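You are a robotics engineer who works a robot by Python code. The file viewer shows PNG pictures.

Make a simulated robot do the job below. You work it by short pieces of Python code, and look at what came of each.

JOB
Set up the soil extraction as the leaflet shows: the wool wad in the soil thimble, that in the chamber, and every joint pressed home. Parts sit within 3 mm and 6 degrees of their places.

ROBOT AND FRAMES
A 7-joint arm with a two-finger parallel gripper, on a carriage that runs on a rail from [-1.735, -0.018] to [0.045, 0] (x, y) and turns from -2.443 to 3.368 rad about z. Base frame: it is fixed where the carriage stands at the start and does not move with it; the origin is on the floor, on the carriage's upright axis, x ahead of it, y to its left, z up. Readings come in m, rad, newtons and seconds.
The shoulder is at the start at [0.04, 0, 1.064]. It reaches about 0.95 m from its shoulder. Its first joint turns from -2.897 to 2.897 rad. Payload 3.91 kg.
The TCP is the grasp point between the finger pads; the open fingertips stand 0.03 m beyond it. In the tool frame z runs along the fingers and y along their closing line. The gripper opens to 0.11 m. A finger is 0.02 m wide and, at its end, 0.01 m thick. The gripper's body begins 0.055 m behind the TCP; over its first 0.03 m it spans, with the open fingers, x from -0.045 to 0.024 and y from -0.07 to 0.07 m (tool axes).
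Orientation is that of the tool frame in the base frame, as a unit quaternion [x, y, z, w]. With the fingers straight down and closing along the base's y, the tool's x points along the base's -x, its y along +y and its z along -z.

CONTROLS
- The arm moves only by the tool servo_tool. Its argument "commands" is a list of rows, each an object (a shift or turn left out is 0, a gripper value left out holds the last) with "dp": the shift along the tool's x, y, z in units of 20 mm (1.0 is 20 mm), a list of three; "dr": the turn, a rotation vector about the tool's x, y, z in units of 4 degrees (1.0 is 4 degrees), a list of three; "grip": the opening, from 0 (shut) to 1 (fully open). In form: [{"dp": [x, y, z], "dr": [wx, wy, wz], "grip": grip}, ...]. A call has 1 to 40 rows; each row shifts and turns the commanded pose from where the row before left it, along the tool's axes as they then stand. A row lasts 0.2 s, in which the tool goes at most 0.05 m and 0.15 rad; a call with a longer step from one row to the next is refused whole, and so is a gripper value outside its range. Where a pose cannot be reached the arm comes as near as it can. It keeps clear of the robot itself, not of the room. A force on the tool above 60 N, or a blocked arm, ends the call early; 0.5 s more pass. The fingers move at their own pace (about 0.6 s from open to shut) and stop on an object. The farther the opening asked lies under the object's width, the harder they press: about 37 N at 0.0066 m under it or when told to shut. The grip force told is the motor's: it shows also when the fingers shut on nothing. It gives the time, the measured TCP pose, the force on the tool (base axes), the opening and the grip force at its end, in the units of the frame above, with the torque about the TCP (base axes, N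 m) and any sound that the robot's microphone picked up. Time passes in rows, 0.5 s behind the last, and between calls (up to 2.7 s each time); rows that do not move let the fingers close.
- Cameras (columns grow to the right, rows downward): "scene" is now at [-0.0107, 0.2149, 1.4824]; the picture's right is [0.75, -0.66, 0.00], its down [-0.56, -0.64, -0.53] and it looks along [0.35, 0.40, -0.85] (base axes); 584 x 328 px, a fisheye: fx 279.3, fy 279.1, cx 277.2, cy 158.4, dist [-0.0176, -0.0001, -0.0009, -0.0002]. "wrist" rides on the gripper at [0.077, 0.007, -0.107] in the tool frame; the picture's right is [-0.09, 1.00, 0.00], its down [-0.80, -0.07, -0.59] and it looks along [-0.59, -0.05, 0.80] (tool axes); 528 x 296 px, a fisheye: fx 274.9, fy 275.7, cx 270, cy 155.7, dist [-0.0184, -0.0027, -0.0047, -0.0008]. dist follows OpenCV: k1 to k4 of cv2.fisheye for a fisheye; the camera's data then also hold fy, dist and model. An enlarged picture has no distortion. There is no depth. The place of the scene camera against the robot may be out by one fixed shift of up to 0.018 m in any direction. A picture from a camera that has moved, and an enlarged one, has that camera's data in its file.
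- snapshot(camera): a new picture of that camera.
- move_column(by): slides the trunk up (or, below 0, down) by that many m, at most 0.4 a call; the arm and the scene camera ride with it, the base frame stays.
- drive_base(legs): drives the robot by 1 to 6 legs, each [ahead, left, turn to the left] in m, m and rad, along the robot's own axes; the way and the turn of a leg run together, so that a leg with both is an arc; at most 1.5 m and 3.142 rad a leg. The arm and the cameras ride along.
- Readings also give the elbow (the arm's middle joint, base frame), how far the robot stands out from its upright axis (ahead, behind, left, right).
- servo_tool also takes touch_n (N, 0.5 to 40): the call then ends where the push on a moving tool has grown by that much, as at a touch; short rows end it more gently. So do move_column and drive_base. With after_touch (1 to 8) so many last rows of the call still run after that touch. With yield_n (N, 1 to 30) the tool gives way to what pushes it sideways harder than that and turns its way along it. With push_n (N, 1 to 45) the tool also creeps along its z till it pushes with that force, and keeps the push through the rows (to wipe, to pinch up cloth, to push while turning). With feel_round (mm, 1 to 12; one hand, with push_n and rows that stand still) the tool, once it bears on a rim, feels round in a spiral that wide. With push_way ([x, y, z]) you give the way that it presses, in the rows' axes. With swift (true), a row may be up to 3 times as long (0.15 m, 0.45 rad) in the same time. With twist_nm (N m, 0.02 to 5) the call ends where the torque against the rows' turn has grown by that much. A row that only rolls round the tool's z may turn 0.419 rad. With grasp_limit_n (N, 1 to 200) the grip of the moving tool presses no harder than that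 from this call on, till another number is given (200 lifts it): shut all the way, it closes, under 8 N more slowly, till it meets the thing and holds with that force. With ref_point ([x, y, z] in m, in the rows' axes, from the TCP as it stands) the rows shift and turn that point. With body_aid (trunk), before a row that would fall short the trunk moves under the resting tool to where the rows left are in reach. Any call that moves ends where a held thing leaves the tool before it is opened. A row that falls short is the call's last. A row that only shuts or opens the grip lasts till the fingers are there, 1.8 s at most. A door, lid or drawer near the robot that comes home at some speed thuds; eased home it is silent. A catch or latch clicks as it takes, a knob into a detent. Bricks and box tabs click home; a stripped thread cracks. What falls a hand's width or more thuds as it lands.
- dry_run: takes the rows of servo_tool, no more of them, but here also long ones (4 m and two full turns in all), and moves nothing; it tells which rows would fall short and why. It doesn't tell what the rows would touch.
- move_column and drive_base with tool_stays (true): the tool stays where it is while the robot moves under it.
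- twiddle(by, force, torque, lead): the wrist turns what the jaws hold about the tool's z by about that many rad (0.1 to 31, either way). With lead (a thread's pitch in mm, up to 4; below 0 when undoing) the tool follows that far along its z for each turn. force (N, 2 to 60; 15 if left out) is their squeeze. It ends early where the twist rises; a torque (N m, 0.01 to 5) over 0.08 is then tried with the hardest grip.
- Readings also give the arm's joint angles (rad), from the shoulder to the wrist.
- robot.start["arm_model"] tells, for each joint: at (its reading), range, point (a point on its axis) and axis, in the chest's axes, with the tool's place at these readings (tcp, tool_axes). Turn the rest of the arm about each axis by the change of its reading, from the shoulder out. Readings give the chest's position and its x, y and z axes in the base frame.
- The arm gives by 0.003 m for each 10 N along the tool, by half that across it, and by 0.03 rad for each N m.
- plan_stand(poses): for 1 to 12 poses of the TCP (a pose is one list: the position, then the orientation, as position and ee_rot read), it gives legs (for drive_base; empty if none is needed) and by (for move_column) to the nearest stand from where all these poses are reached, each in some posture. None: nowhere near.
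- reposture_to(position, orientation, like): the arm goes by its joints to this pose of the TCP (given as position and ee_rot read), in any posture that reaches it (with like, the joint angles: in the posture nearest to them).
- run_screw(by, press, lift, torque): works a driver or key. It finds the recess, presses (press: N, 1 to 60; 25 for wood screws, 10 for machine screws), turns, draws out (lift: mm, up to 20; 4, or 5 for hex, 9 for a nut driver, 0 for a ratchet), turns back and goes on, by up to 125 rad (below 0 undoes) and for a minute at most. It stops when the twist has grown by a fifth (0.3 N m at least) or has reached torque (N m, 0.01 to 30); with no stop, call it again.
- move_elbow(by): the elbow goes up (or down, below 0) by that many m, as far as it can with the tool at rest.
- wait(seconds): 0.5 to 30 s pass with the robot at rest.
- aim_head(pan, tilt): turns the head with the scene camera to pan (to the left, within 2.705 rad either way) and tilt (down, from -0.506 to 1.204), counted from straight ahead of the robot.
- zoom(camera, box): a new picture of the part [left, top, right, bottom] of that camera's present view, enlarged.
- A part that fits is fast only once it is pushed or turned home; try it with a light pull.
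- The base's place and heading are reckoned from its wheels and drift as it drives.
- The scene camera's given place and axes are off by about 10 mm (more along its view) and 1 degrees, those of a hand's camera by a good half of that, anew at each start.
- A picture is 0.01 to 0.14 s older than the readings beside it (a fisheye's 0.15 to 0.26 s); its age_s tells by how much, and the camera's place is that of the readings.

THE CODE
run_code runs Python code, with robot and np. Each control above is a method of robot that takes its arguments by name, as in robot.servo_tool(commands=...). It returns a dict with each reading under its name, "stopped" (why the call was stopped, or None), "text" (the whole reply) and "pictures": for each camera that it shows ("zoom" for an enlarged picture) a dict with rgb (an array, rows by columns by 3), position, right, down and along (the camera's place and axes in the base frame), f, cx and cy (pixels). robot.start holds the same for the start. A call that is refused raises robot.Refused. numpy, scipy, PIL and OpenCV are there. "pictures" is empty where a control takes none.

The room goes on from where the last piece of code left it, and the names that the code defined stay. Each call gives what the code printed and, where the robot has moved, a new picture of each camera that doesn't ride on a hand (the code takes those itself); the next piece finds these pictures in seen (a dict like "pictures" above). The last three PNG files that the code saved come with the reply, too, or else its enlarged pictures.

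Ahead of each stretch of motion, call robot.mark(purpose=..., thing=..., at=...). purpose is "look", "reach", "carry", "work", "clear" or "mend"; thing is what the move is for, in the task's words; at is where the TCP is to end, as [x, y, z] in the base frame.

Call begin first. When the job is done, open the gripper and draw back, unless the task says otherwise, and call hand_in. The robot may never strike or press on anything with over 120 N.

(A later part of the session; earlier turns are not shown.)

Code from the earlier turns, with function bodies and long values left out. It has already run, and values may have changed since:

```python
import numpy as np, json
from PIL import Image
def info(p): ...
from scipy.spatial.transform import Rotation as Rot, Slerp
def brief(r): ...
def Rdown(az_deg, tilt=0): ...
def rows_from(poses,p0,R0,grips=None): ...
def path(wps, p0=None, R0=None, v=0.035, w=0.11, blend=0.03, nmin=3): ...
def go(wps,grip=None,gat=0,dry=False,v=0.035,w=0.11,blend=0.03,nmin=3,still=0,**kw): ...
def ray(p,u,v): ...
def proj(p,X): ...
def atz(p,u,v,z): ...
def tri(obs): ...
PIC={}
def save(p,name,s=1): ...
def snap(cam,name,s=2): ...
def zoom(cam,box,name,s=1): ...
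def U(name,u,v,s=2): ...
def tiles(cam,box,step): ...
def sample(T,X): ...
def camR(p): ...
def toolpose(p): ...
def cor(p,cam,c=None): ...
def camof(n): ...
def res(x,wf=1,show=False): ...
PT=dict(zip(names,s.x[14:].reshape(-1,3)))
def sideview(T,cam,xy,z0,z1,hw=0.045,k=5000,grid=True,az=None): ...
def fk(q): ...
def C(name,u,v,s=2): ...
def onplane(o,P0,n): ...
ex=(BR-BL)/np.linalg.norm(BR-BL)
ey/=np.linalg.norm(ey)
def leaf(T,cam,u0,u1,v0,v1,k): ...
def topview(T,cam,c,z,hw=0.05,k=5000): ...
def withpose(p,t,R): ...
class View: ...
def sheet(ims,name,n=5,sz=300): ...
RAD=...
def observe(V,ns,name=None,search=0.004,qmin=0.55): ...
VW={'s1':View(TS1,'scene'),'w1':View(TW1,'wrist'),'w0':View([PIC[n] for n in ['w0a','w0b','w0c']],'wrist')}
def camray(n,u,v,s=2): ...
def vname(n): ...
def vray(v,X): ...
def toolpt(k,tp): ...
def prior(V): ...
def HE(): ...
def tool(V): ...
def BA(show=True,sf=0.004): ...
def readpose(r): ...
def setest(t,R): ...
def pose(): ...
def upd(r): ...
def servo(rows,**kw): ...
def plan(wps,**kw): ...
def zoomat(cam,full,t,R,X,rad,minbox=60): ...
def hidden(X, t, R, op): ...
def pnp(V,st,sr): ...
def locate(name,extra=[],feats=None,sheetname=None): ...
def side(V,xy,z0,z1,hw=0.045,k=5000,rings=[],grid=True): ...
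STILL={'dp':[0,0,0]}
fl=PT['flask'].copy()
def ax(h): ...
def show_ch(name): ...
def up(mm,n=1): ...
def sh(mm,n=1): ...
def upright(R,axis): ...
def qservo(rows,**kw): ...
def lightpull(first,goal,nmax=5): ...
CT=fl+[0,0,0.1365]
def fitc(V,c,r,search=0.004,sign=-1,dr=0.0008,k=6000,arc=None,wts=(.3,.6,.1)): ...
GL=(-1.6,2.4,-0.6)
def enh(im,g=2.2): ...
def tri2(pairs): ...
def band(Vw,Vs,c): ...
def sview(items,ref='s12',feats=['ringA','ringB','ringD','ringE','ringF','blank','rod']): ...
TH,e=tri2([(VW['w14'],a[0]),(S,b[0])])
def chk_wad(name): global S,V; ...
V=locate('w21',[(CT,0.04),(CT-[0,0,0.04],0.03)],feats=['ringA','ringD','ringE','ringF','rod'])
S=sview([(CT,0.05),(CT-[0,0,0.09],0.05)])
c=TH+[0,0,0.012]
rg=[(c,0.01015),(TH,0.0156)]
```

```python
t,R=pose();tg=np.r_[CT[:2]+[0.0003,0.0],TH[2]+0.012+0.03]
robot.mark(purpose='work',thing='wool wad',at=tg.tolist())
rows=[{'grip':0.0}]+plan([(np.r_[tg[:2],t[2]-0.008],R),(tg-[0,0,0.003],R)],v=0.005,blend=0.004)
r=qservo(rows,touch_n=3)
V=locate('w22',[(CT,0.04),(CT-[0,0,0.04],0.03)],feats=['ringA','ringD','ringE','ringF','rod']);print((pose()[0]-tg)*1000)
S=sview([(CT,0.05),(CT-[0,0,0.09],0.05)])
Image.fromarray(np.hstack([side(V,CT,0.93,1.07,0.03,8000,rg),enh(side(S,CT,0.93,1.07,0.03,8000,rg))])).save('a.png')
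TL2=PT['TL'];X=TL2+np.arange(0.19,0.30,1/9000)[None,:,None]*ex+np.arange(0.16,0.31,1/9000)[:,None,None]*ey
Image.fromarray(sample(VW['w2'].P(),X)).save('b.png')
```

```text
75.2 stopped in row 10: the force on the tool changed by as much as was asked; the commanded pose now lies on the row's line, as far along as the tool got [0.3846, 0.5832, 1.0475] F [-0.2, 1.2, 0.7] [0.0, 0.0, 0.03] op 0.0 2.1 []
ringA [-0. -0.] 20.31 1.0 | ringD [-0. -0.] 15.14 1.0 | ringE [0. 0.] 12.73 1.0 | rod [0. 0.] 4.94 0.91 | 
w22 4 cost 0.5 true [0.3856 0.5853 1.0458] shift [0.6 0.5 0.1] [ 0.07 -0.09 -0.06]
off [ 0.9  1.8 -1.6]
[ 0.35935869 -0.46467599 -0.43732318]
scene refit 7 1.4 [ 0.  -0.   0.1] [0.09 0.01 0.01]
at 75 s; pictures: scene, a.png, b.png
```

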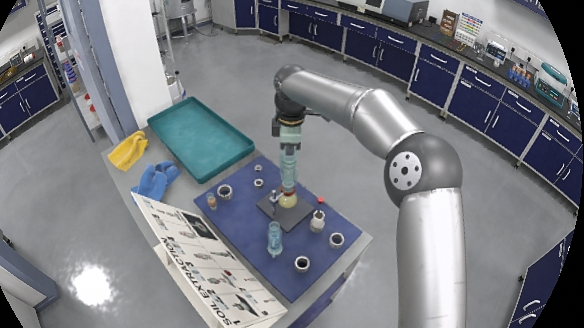

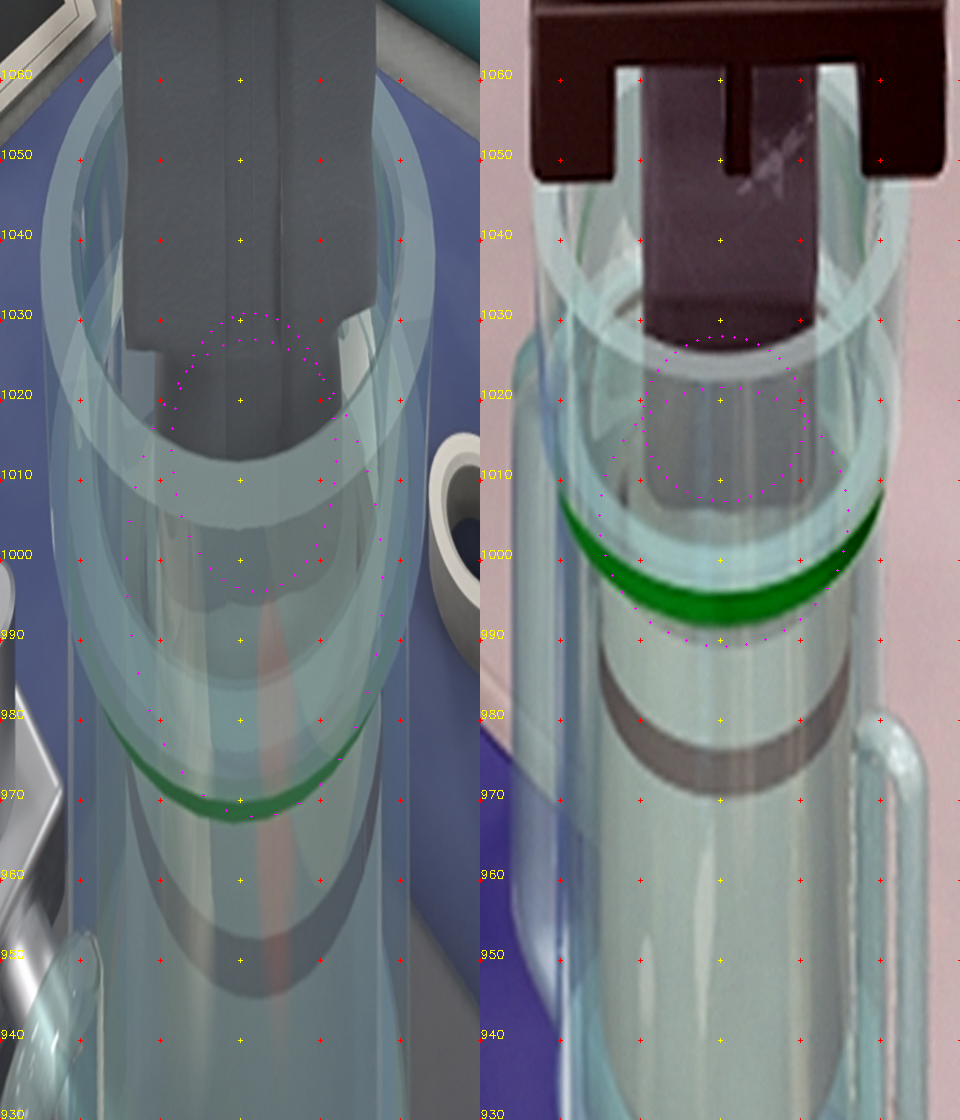

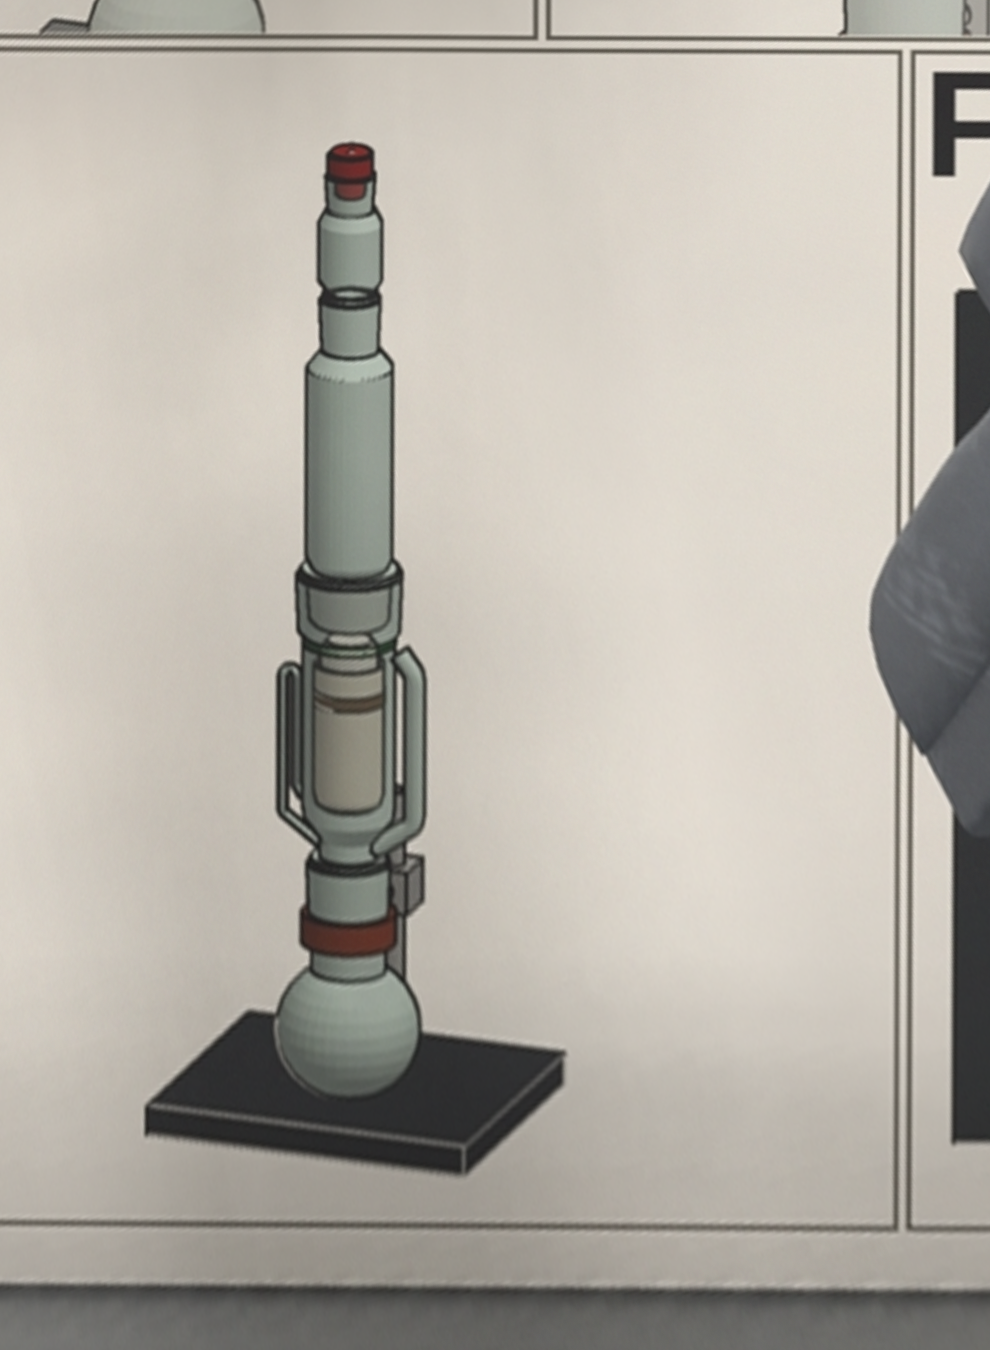

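```python
r=qservo([STILL]*6,push_n=14);print(r['wrist_force'])
co=PT['cond'].copy()
rg2=[(co,0.0136),(np.r_[co[:2],0.788],0.0165)]
Image.fromarray(np.hstack([side(VW[v],co,0.75,0.98,0.04,5000,rg2) for v in ['s1','w0','w1','w4']])).save('a.png')
```

```text
76.5 None [0.3844, 0.5831, 1.0473] F [-0.4, -0.6, 12.63] [-0.08, 0.02, -0.02] op 0.0 2.1 []
[0.2, -0.5, 14.0]
at 77 s; pictures: scene, a.png
```

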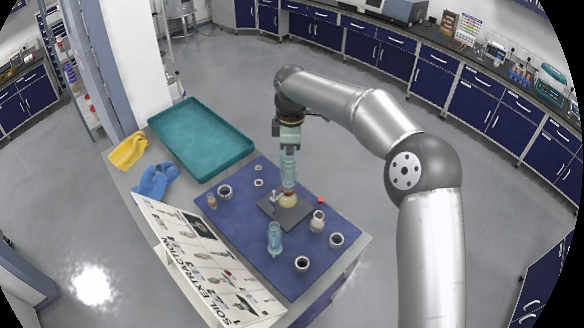

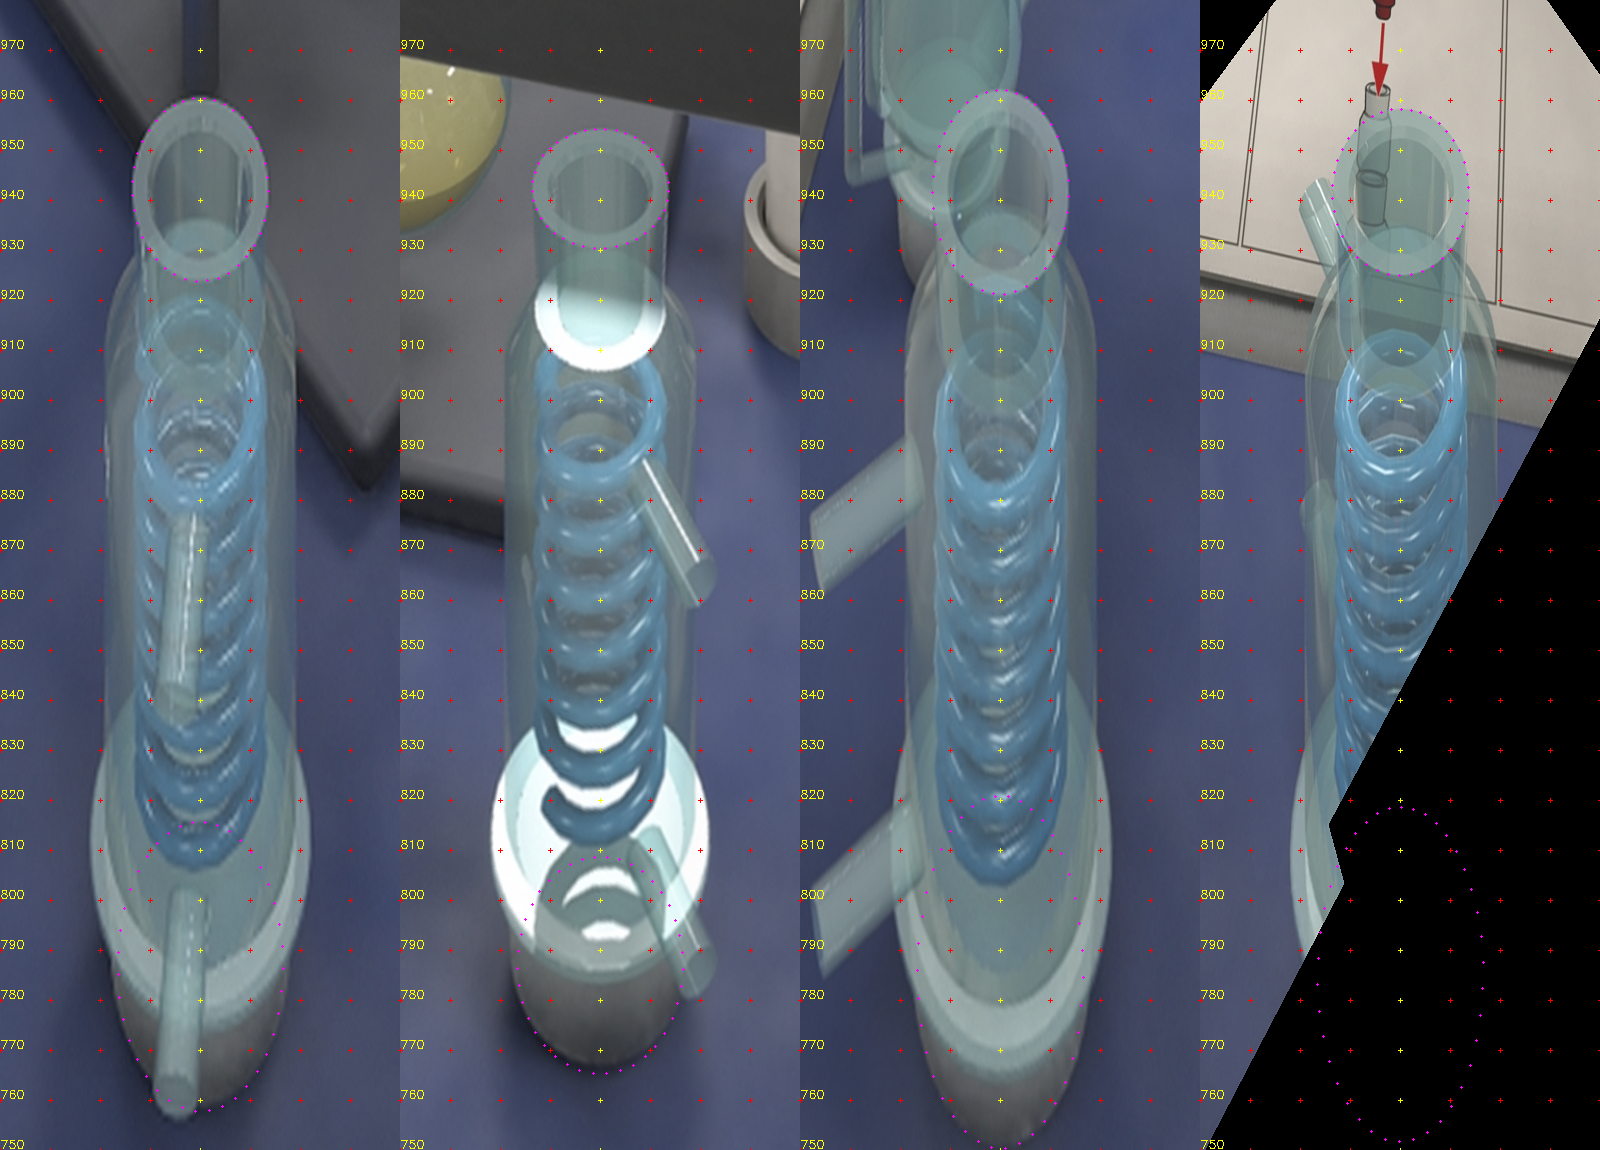

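```python
t,R=tool(VW['w22']);t=t-[0,0,0.007]
R4=Rdown(125.6,15);gp=co-[0,0,0.0105];tgc=gp-R4.apply([0,0,0.020])
robot.mark(purpose='reach',thing='condenser',at=tgc.tolist())
ps,p0,R0=path([(t+[0,0,0.062],R),(np.array([0.33,0.55,1.10]),Rdown(131,6)),(tgc+[0.005,0.003,0.10],R4),(tgc+[0,0,0.036],R4)],p0=t,R0=R,v=0.02,blend=0.02)
g=[None]*len(ps);g[[i for i,(p,_) in enumerate(ps) if p[0]<0.36][0]]=0.48
r=servo(rows_from(ps,p0,R0,g)+[STILL]*2)
V=locate('w23',[(co,0.03),(co-[0,0,0.08],0.06)],feats=['ringD','ringE','ringF','rod','cond','dry','blank'])
save(PIC['w23'],'w23',2)
S=sview([(CT,0.05),(CT-[0,0,0.09],0.05),(co,0.06)])
X,e=band(VW['w21'],S,TH-[0,0,0.018]);print((X-TH)*1000,e)
Image.fromarray(np.hstack([enh(side(S,CT,0.93,1.07,0.03,8000,rg))[:1120],side(S,co,0.88,1.02,0.05,8000,[(co,0.0136)])[:1120]])).save('a.png')
print((pose()[0]-tgc)*1000)
```

```text
{'stopped': None, 'time_s': 80.8, 'position': [0.2463, 0.4868, 0.9882], 'ee_rot': [0.882, -0.453, -0.115, -0.057], 'wrist_force': [-0.2, -0.2, 0.0], 'ft_torque': [-0.02, 0.0, 0.02], 'opening': 0.0518, 'finger_force': 0.1, 'joint angles': [-0.55, 0.707, 0.702, 1.85, -0.351, 0.621, -0.82], 'trunk travel left (down, up)': [-0.587, 0.003]}
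EXTRA: ['mean force: [-0.03, -0.14, 0.04]', "joints allow a turn about the tool's z of: [4.887, -2.793]"]
est [0.2472 0.4885 0.9877]
ringD [-0. -0.] 15.13 1.0 | ringE [-0.   0.1] 12.73 0.96 | ringF [ 0.  -0.1] 24.91 0.58 | rod [0.1 0.1] 5.06 0.84 | cond [-0. -0.] 13.59 0.76 | 
w23 5 cost 1.7 true [0.2467 0.4869 0.9875] shift [-0.5 -1.6 -0.1] [ 0.04  0.04 -0.07]
off [ 0.3  0.2 -1.7]
scene refit 6 1.2 [-0.  -0.1  0.1] [0.1  0.01 0.01]
(np.float64(0.015740055087307383), np.float64(1.0)) (np.float64(0.015217398380545331), np.float64(0.2111111111111111))
[ -0.72085233   1.51046294 -19.16890876] [1.09, 1.09]
[ 0.53400433 -0.49266014 35.92879299]
at 81 s; pictures: scene, w23.png, a.png
```

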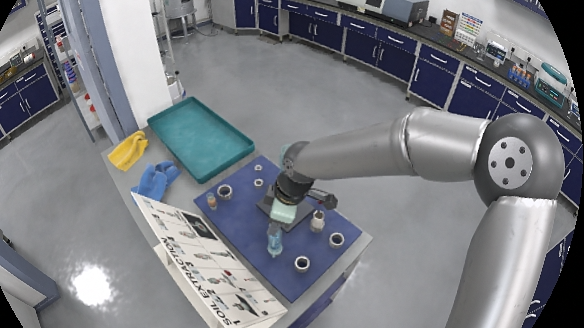

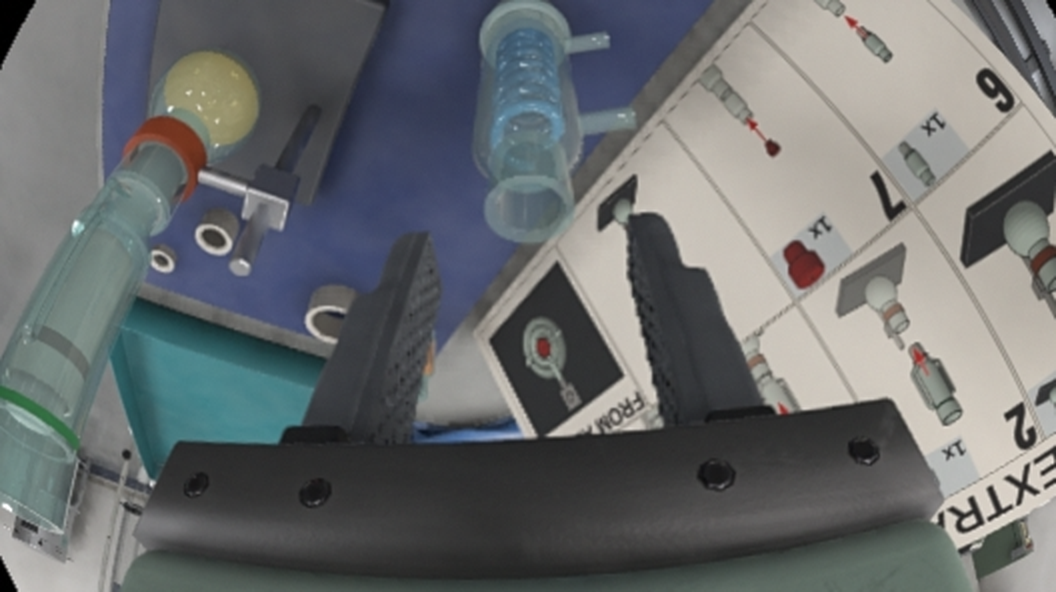

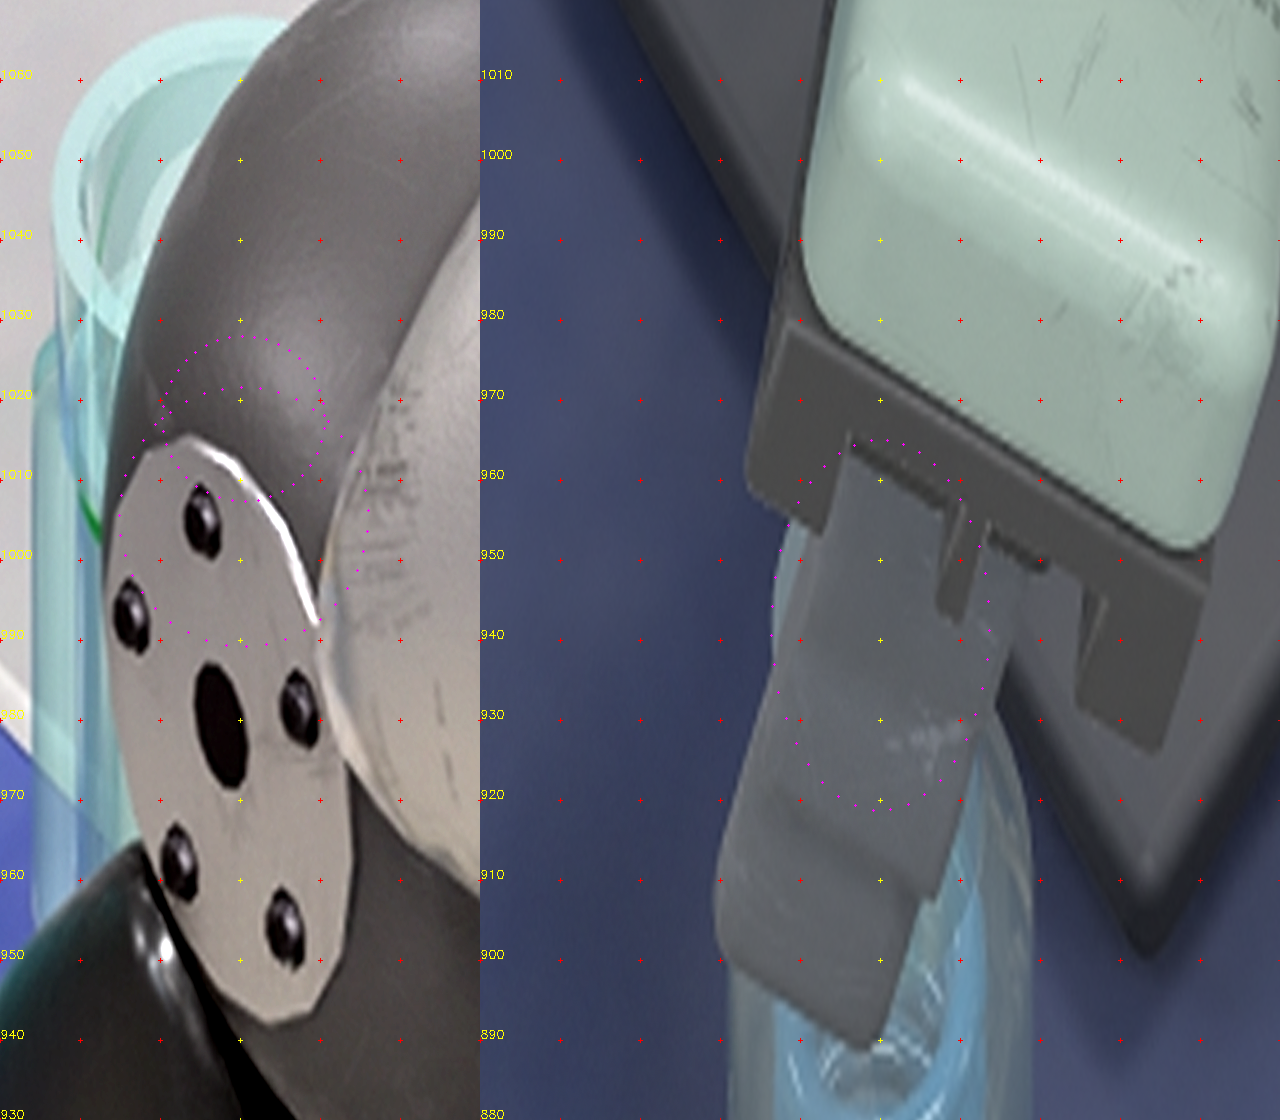

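```python
r=qservo(plan([(tgc,R4)],v=0.012)+[STILL,{'grip':0.0},STILL],grasp_limit_n=28)
V=locate('w24',[(co,0.03),(co-[0,0,0.08],0.06),(CT-[0,0,0.06],0.06)],feats=['ringD','ringE','ringF','rod'])
save(PIC['w24'],'w24',2)
t,R=pose();c,r_,q,im=fitc(V,co,RAD['cond'],dr=0.0002,wts=GL);print((c-co)*1000,r_,q,R.inv().apply(c-t))
S=sview([(co-[0,0,0.1],0.07),(co,0.05)])
b=np.r_[co[:2],0.788];rg2=[(c,0.0136),(b,0.016),(b+[0,0,0.027],0.022)]
Image.fromarray(np.hstack([side(V,co,0.75,0.97,0.04,5000,rg2),side(S,co,0.75,0.97,0.04,5000,rg2)])).save('a.png')
HOLD={'top':R.inv().apply(c-t),'bot':R.inv().apply(b-t)}
```

```text
83.3 None [0.2447, 0.4867, 0.953] F [-0.05, 0.2, 0.02] [-0.01, 0.0, -0.02] op 0.0256 25.8 []
ringD [-0.1 -0. ] 15.16 1.0 | ringE [0.1 0. ] 12.74 0.93 | ringF [-0.  -0.1] 24.94 1.0 | rod [0.1 0.1] 5.11 0.66 | 
w24 4 cost 1.6 true [0.2441 0.4861 0.9515] shift [-0.8  0.1 -0.3] [ 0.1   0.05 -0.07]
off [-0.5  0.3 -1.9]
[-2.04150038 -1.03301643  0.        ] 0.013529786522139027 0.6777777777777778 [-0.00292009 -0.00018527  0.00984615]
scene refit 6 1.1 [ 0.  -0.   0.1] [0.09 0.01 0.01]
at 83 s; pictures: scene, w24.png, a.png
```

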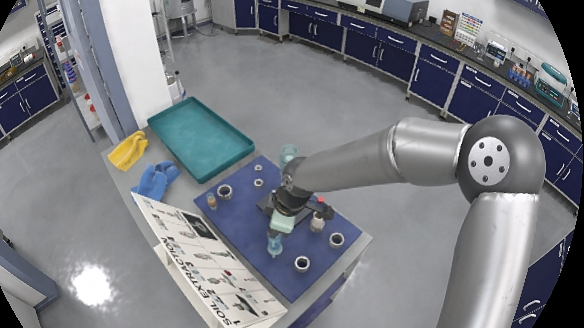

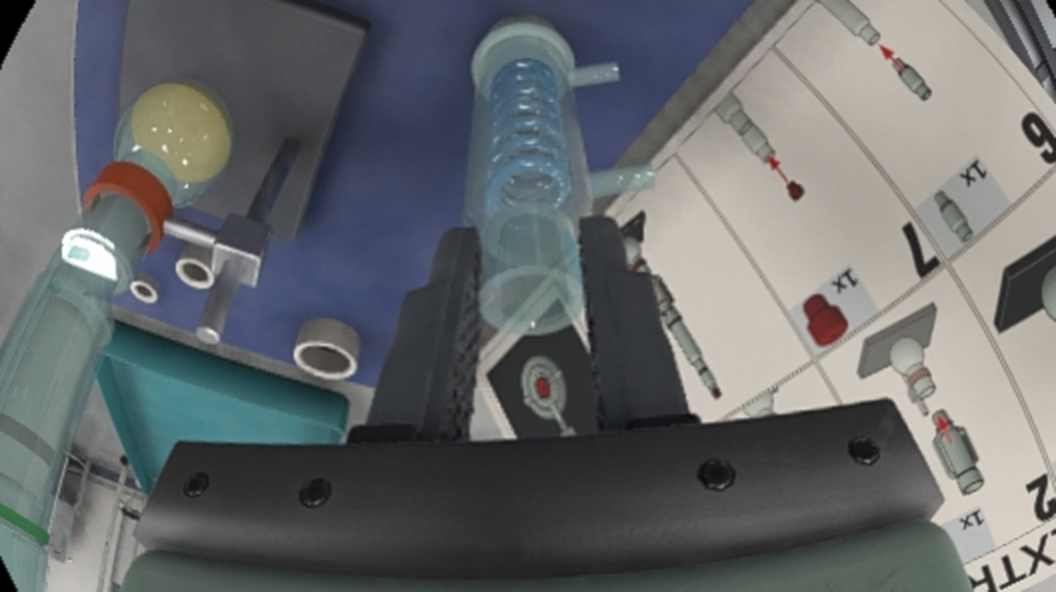

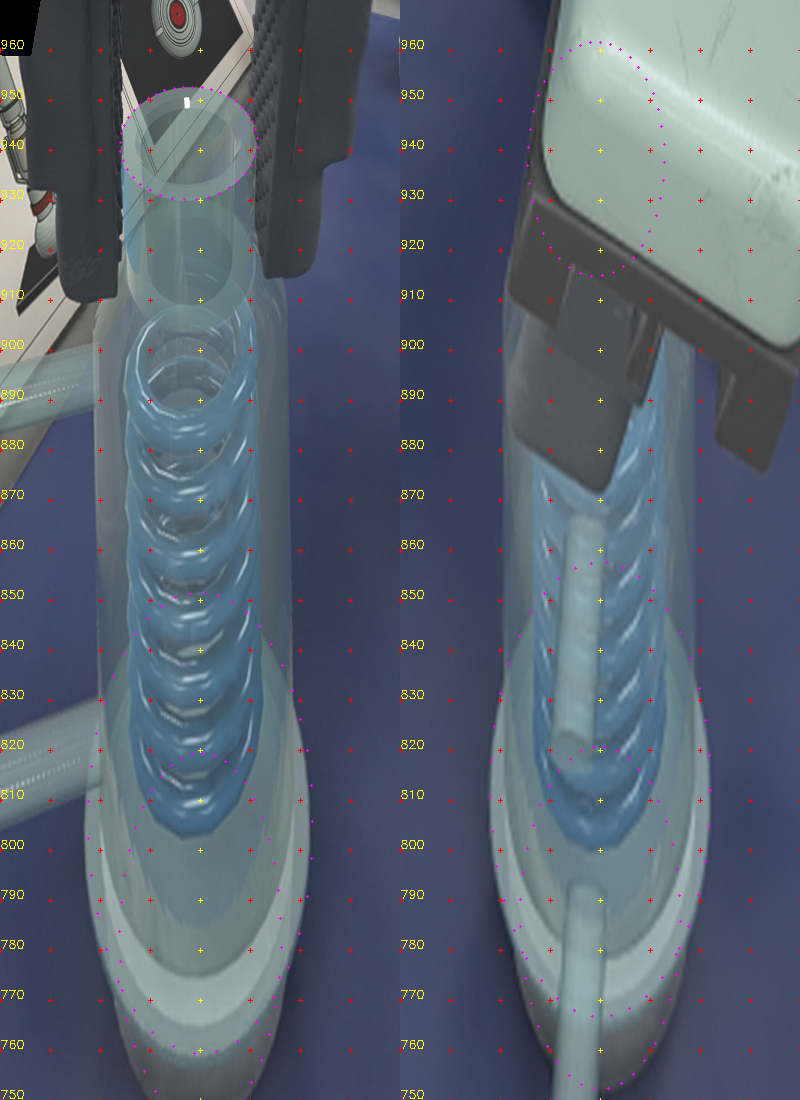

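```python
HOLD['bot'][1]=HOLD['top'][1]
R5=upright(Rot.from_euler('z',-40.6,degrees=True)*R,HOLD['top']-HOLD['bot']);tg=CT+[0,0,0.009]-R5.apply(HOLD['bot'])
Rz=lambda a:Rot.from_euler('z',a,degrees=True)
rows=plan([(t+[0,0,0.04],R),(t+[0.015,0.01,0.20],Rz(-18)*R),(np.r_[0.315,0.535,tg[2]+0.018],Rz(-32)*R),(tg+[0,0,0.016],R5),(tg,R5)],v=0.024,blend=0.04)
d=robot.dry_run(commands=rows);print(len(rows),d['text'])
assert 'every row' in d['text']
robot.mark(purpose='carry',thing='condenser',at=(tg-[0,0,0.033]).tolist())
r=servo(rows+[STILL]*3)
def chk(name,T,rt,rings,z0,z1,feats=['ringD','ringE','ringF','rod','dry'],k=6000,hw=0.04):
    global V,S
    t,R=pose();tp_=t+R.apply(HOLD['top'])
    V=locate(name,[(T,0.04),(tp_,0.03),((T+tp_)/2,0.05),(T-[0,0,0.06],0.04)],feats=feats)
    S=sview([(T,0.05),(T-[0,0,0.08],0.05),(tp_,0.05),((T+tp_)/2,0.05)])
    t,R=pose();b=t+R.apply(HOLD['bot']);tp_=t+R.apply(HOLD['top']);print('bot-T',((b-T)*1000).round(2),'top-T',((tp_-T)*1000).round(2))
    u=(tp_-b)/np.linalg.norm(tp_-b);rg=[(T,rt)]+[((tp_ if h is None else b+u*h),r) for h,r in rings]
    Image.fromarray(np.hstack([side(V,T,T[2]+z0,T[2]+z1,hw,k,rg),side(S,T,T[2]+z0,T[2]+z1,hw,k,rg)])).save('a.png');return b,tp_
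RC=[(0,0.016),(0.027,0.022),(None,0.0136)]
b,tp_=chk('w25',CT,0.0236,RC,-0.07,0.19,k=5500)
save(PIC['w25'],'w25',2)
```

```text
20 every row is in reach
{'stopped': None, 'time_s': 88.0, 'position': [0.3847, 0.5807, 1.2175], 'ee_rot': [-0.67, 0.73, 0.09, 0.098], 'wrist_force': [-1.0, 0.1, -1.8], 'ft_torque': [0.03, 0.0, -0.04], 'opening': 0.0256, 'finger_force': 25.4, 'joint angles': [-0.721, 0.723, 0.562, 1.007, -0.278, 1.244, -0.316], 'trunk travel left (down, up)': [-0.587, 0.003]}
EXTRA: ['mean force: [0.35, 0.17, -0.88]', "joints allow a turn about the tool's z of: [3.665, -2.967]"]
est [0.3842 0.5814 1.2158]
ringD [-0.4  0.1] 14.92 0.41 | ringE [1.5 1.3] 12.44 0.1 | ringF [ 0. -0.] 24.94 1.0 | dry [-0.1  0. ] 11.07 0.67 | 
w25 2 cost 1.2 true [0.3856 0.5824 1.2169] shift [1.4 1.  1.1] [ 0.14 -0.07 -0.  ]
off [ 0.9  1.3 -0.8]
scene refit 7 1.3 [ 0.  -0.   0.1] [0.09 0.01 0.01]
bot-T [1.44 2.89 7.5 ] top-T [  1.32   2.1  162.28]
at 88 s; pictures: scene, a.png, w25.png
```

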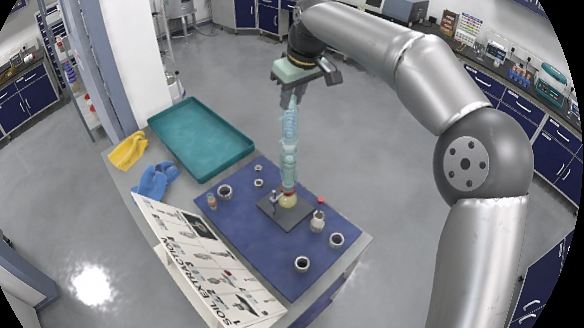

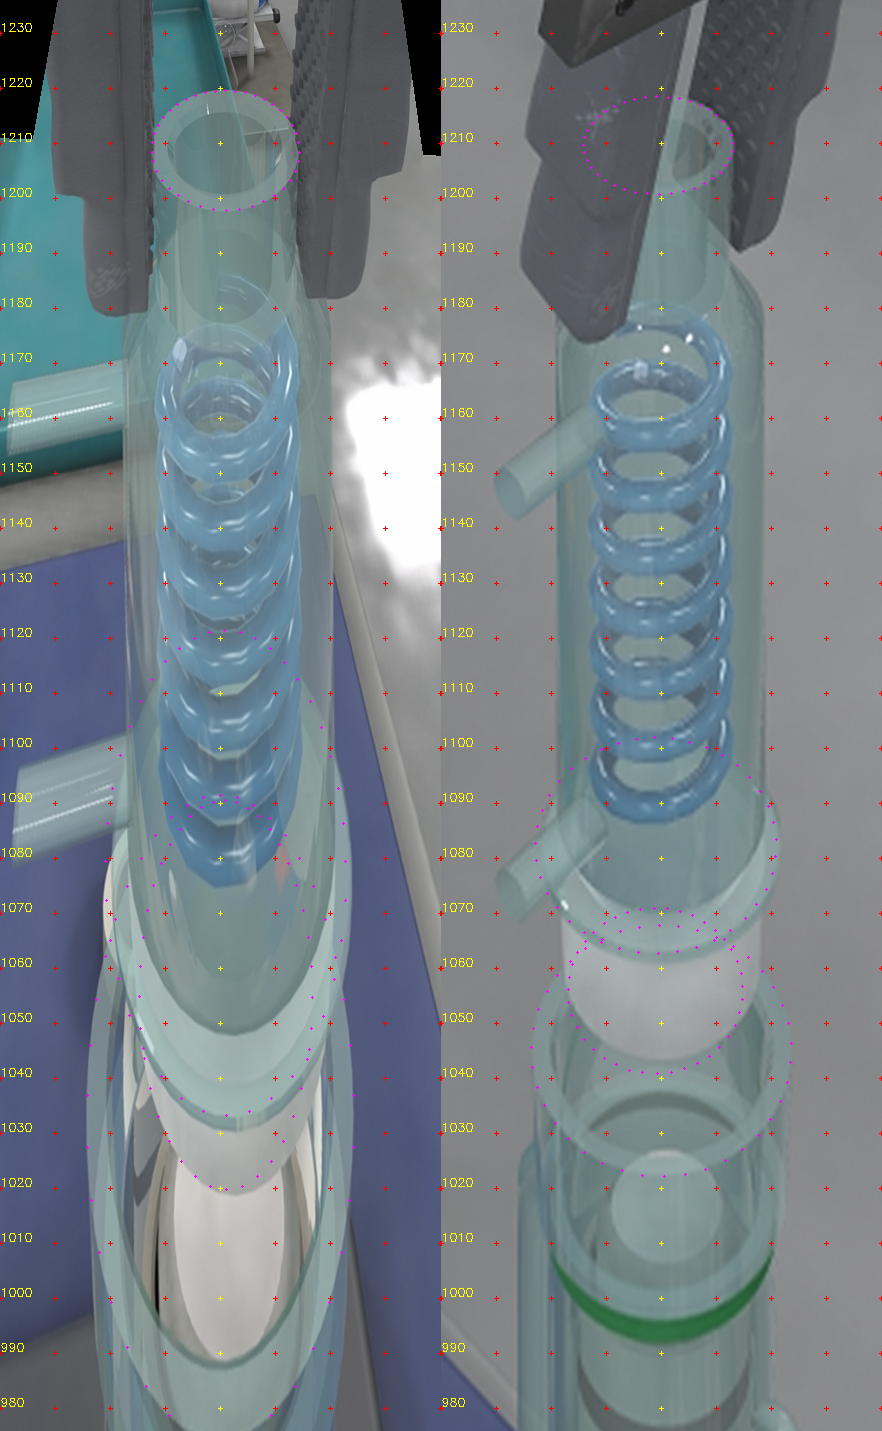

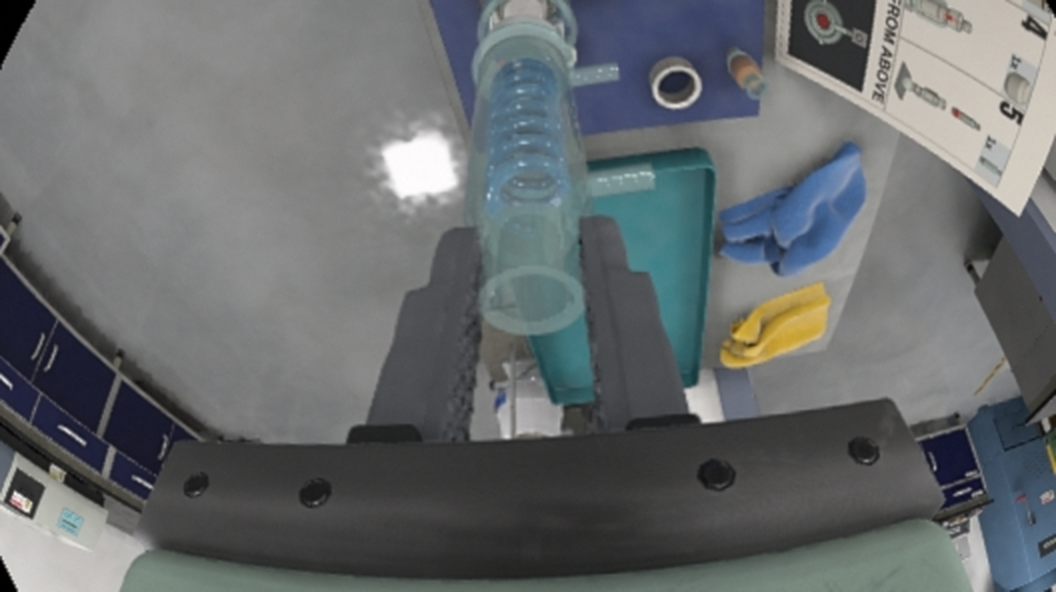

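```python
t,R=pose();d=np.array([-0.0016,-0.0019,0])
r=qservo(plan([(t+d-[0,0,0.005],R),(t+d-[0,0,0.035],R)],v=0.004,blend=0.003),touch_n=4)
b,tp_=chk('w26',CT,0.0236,RC,-0.07,0.16,k=6000,feats=['ringF','dry'])
```

```text
91.0 stopped in row 11: the force on the tool changed by as much as was asked; the commanded pose now lies on the row's line, as far along as the tool got [0.3835, 0.5791, 1.1865] F [-0.1, 0.3, -1.2] [-0.05, 0.11, -0.01] op 0.0256 25.4 ['heard: snap']
ringF [ 0.1 -0.1] 24.95 1.0 | dry [-0.1  0.1] 11.09 0.63 | 
w26 2 cost 0.7 true [0.3845 0.5807 1.1859] shift [ 0.2  0.2 -0. ] [ 0.08 -0.03  0.08]
off [ 1.1  1.5 -0.9]
scene refit 7 1.5 [0.1 0.1 0. ] [0.09 0.01 0.01]
bot-T [ -0.35   0.95 -23.49] top-T [  0.18   0.39 131.29]
at 91 s; pictures: scene, a.png
```

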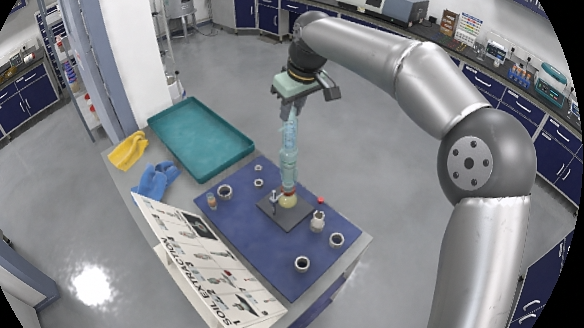

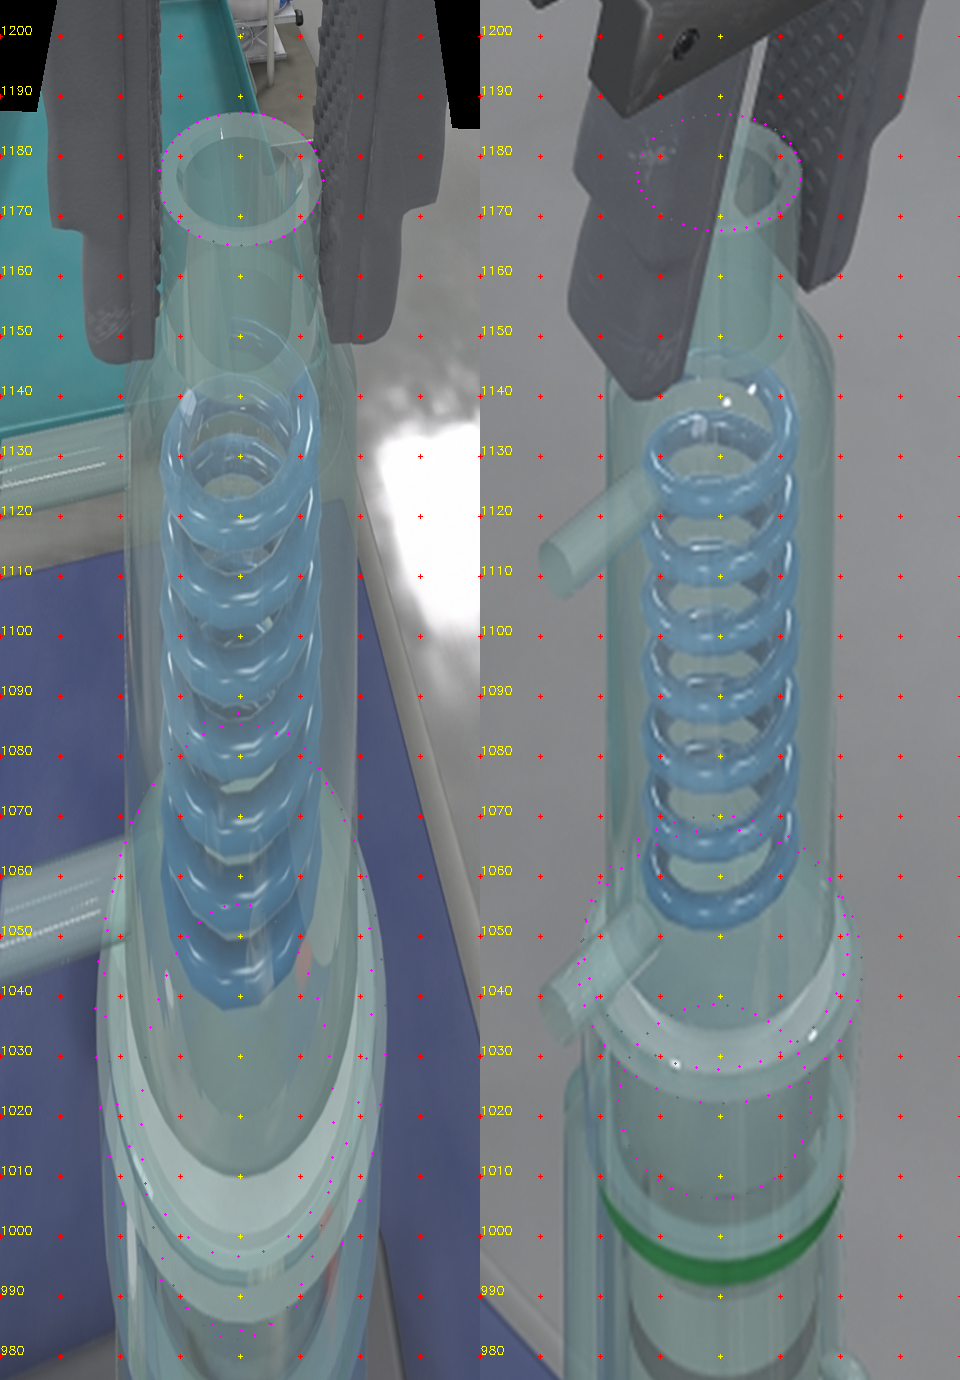

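```python
robot.mark(purpose='work',thing='condenser',at=pose()[0].tolist())
def press(n,k=6): 
    r=qservo([STILL]*k,push_n=n,push_way=pose()[1].inv().apply([0,0,-1]).tolist());print(r['wrist_force']);return r
def lightpull(first,goal,nmax=6):
    r=qservo(sh(first,3)+[STILL]*4)
    for i in range(nmax):
        F=np.array(r['mean force'])
        if F[2]<=goal+0.5 or 'heard' in r['text']:break
        d=np.r_[np.clip(F[:2]*0.08,-.3,.3),np.clip((F[2]-goal)*0.33,0.6,2.2)];print(d.round(2))
        r=qservo(sh(d)+[STILL]*4)
    return r
r=press(15)
r=lightpull([0,0,6],-3.0)
```

```text
92.3 None [0.3833, 0.579, 1.1863] F [0.83, 0.11, 11.54] [0.02, 0.03, -0.06] op 0.0256 25.8 []
[0.8, 0.0, 13.6]
93.8 None [0.3835, 0.5788, 1.1863] F [1.27, 2.75, 3.89] [0.13, -0.08, -0.05] op 0.0256 25.4 []
[0.1  0.22 2.2 ]
94.9 None [0.3835, 0.5789, 1.1863] F [1.06, 2.01, -0.2] [0.13, -0.14, -0.03] op 0.0256 25.3 []
[0.08 0.16 0.92]
96.0 None [0.3838, 0.579, 1.1863] F [-1.06, 1.56, -2.47] [0.05, -0.07, -0.05] op 0.0256 25.3 []
[-0.08  0.12  0.6 ]
97.1 None [0.3838, 0.5792, 1.1863] F [-1.29, -0.07, -3.06] [0.05, -0.09, -0.01] op 0.0256 25.1 []
at 97 s; pictures: scene
```

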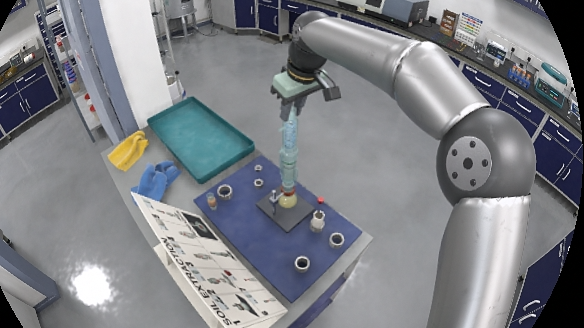

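```python
t,R=tool(VW['w26']);t=t+[0,0,0.001]
dy=PT['dry'].copy();R6=Rdown(90,20);tgd=np.r_[dy[:2],0.833]-R6.apply([0,0,0.020])
robot.mark(purpose='clear',thing='condenser',at=(t+[0,0,0.04]).tolist())
r=qservo([{'grip':0.48}])
rows=plan([(t+[0,-0.004,0.045],R),(np.array([0.25,0.62,1.21]),R6),(tgd+[0.004,-0.012,0.17],R6),(tgd+[0,0,0.056],R6)],p0=t,R0=R,v=0.027,blend=0.02)
d=robot.dry_run(commands=rows);print(len(rows),d['text']);assert 'every row' in d['text']
robot.mark(purpose='reach',thing='drying tube',at=tgd.tolist())
r=servo(rows+[STILL]*2);print(r['elbow'])
V=locate('w27',[(dy-[0,0,0.04],0.05)],feats=['ringD','ringE','ringF','dry'])
save(PIC['w27'],'w27',2);print((pose()[0]-tgd)*1000)
KT=CT+[0,0,0.131]
S=sview([(CT,0.05),(CT-[0,0,0.09],0.05),(fl,0.05),(KT,0.05),(CT+[0,0,0.07],0.05),(dy-[0,0,0.03],0.06)])
c,r_,q,im=fitc(S,KT,RAD['cond'],0.002,wts=GL);print((c-KT)*1000,r_,q)
bd=np.r_[dy[:2],0.788];rg=[(dy,0.0111),(bd,0.007),(bd+[0,0,0.021],0.0123)]
Image.fromarray(np.hstack([side(S,CT,0.87,1.2,0.05,3500,[(KT,0.0136),(CT,0.0236)])[:1120],side(V,dy,0.76,0.9,0.03,8000,rg)[:1120],side(VW['s1'],dy,0.76,0.9,0.03,8000,rg)[:1120]])).save('a.png')
```

```text
97.7 None [0.384, 0.5792, 1.1866] F [-0.91, -0.49, -1.63] [0.0, 0.0, -0.02] op 0.053 0.0 []
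22 every row is in reach
{'stopped': None, 'time_s': 102.6, 'position': [0.197, 0.7296, 0.9052], 'ee_rot': [-0.696, 0.697, 0.121, 0.124], 'wrist_force': [-0.2, -0.5, -0.1], 'ft_torque': [0.03, -0.05, -0.01], 'opening': 0.053, 'finger_force': 0.1, 'joint angles': [-1.145, 1.162, 0.405, 1.042, -0.44, 0.665, -0.01], 'trunk travel left (down, up)': [-0.587, 0.003]}
EXTRA: ['mean force: [-0.25, 0.04, 0.2]', "joints allow a turn about the tool's z of: [3.665, -3.316]"]
est [0.1984 0.7314 0.9062]
[0.1736, 0.3364, 1.2612]
ringD [ 0. -0.] 15.12 1.0 | ringE [0.1 0.1] 12.73 1.0 | ringF [-0.1 -0. ] 24.94 1.0 | dry [0. 0.] 11.08 0.96 | 
w27 4 cost 1.3 true [0.1966 0.7318 0.9047] shift [-1.8  0.3 -1.4] [-0.01  0.14  0.01]
off [-0.7  1.9 -2.3]
[-0.6713869  -1.88681918 52.94174175]
scene refit 0 0.0 [0. 0. 0.] [0. 0. 0.]
[-1.28374165 -1.411606    0.        ] 0.013591827950309091 0.6111111111111112
at 103 s; pictures: scene, w27.png, a.png
```

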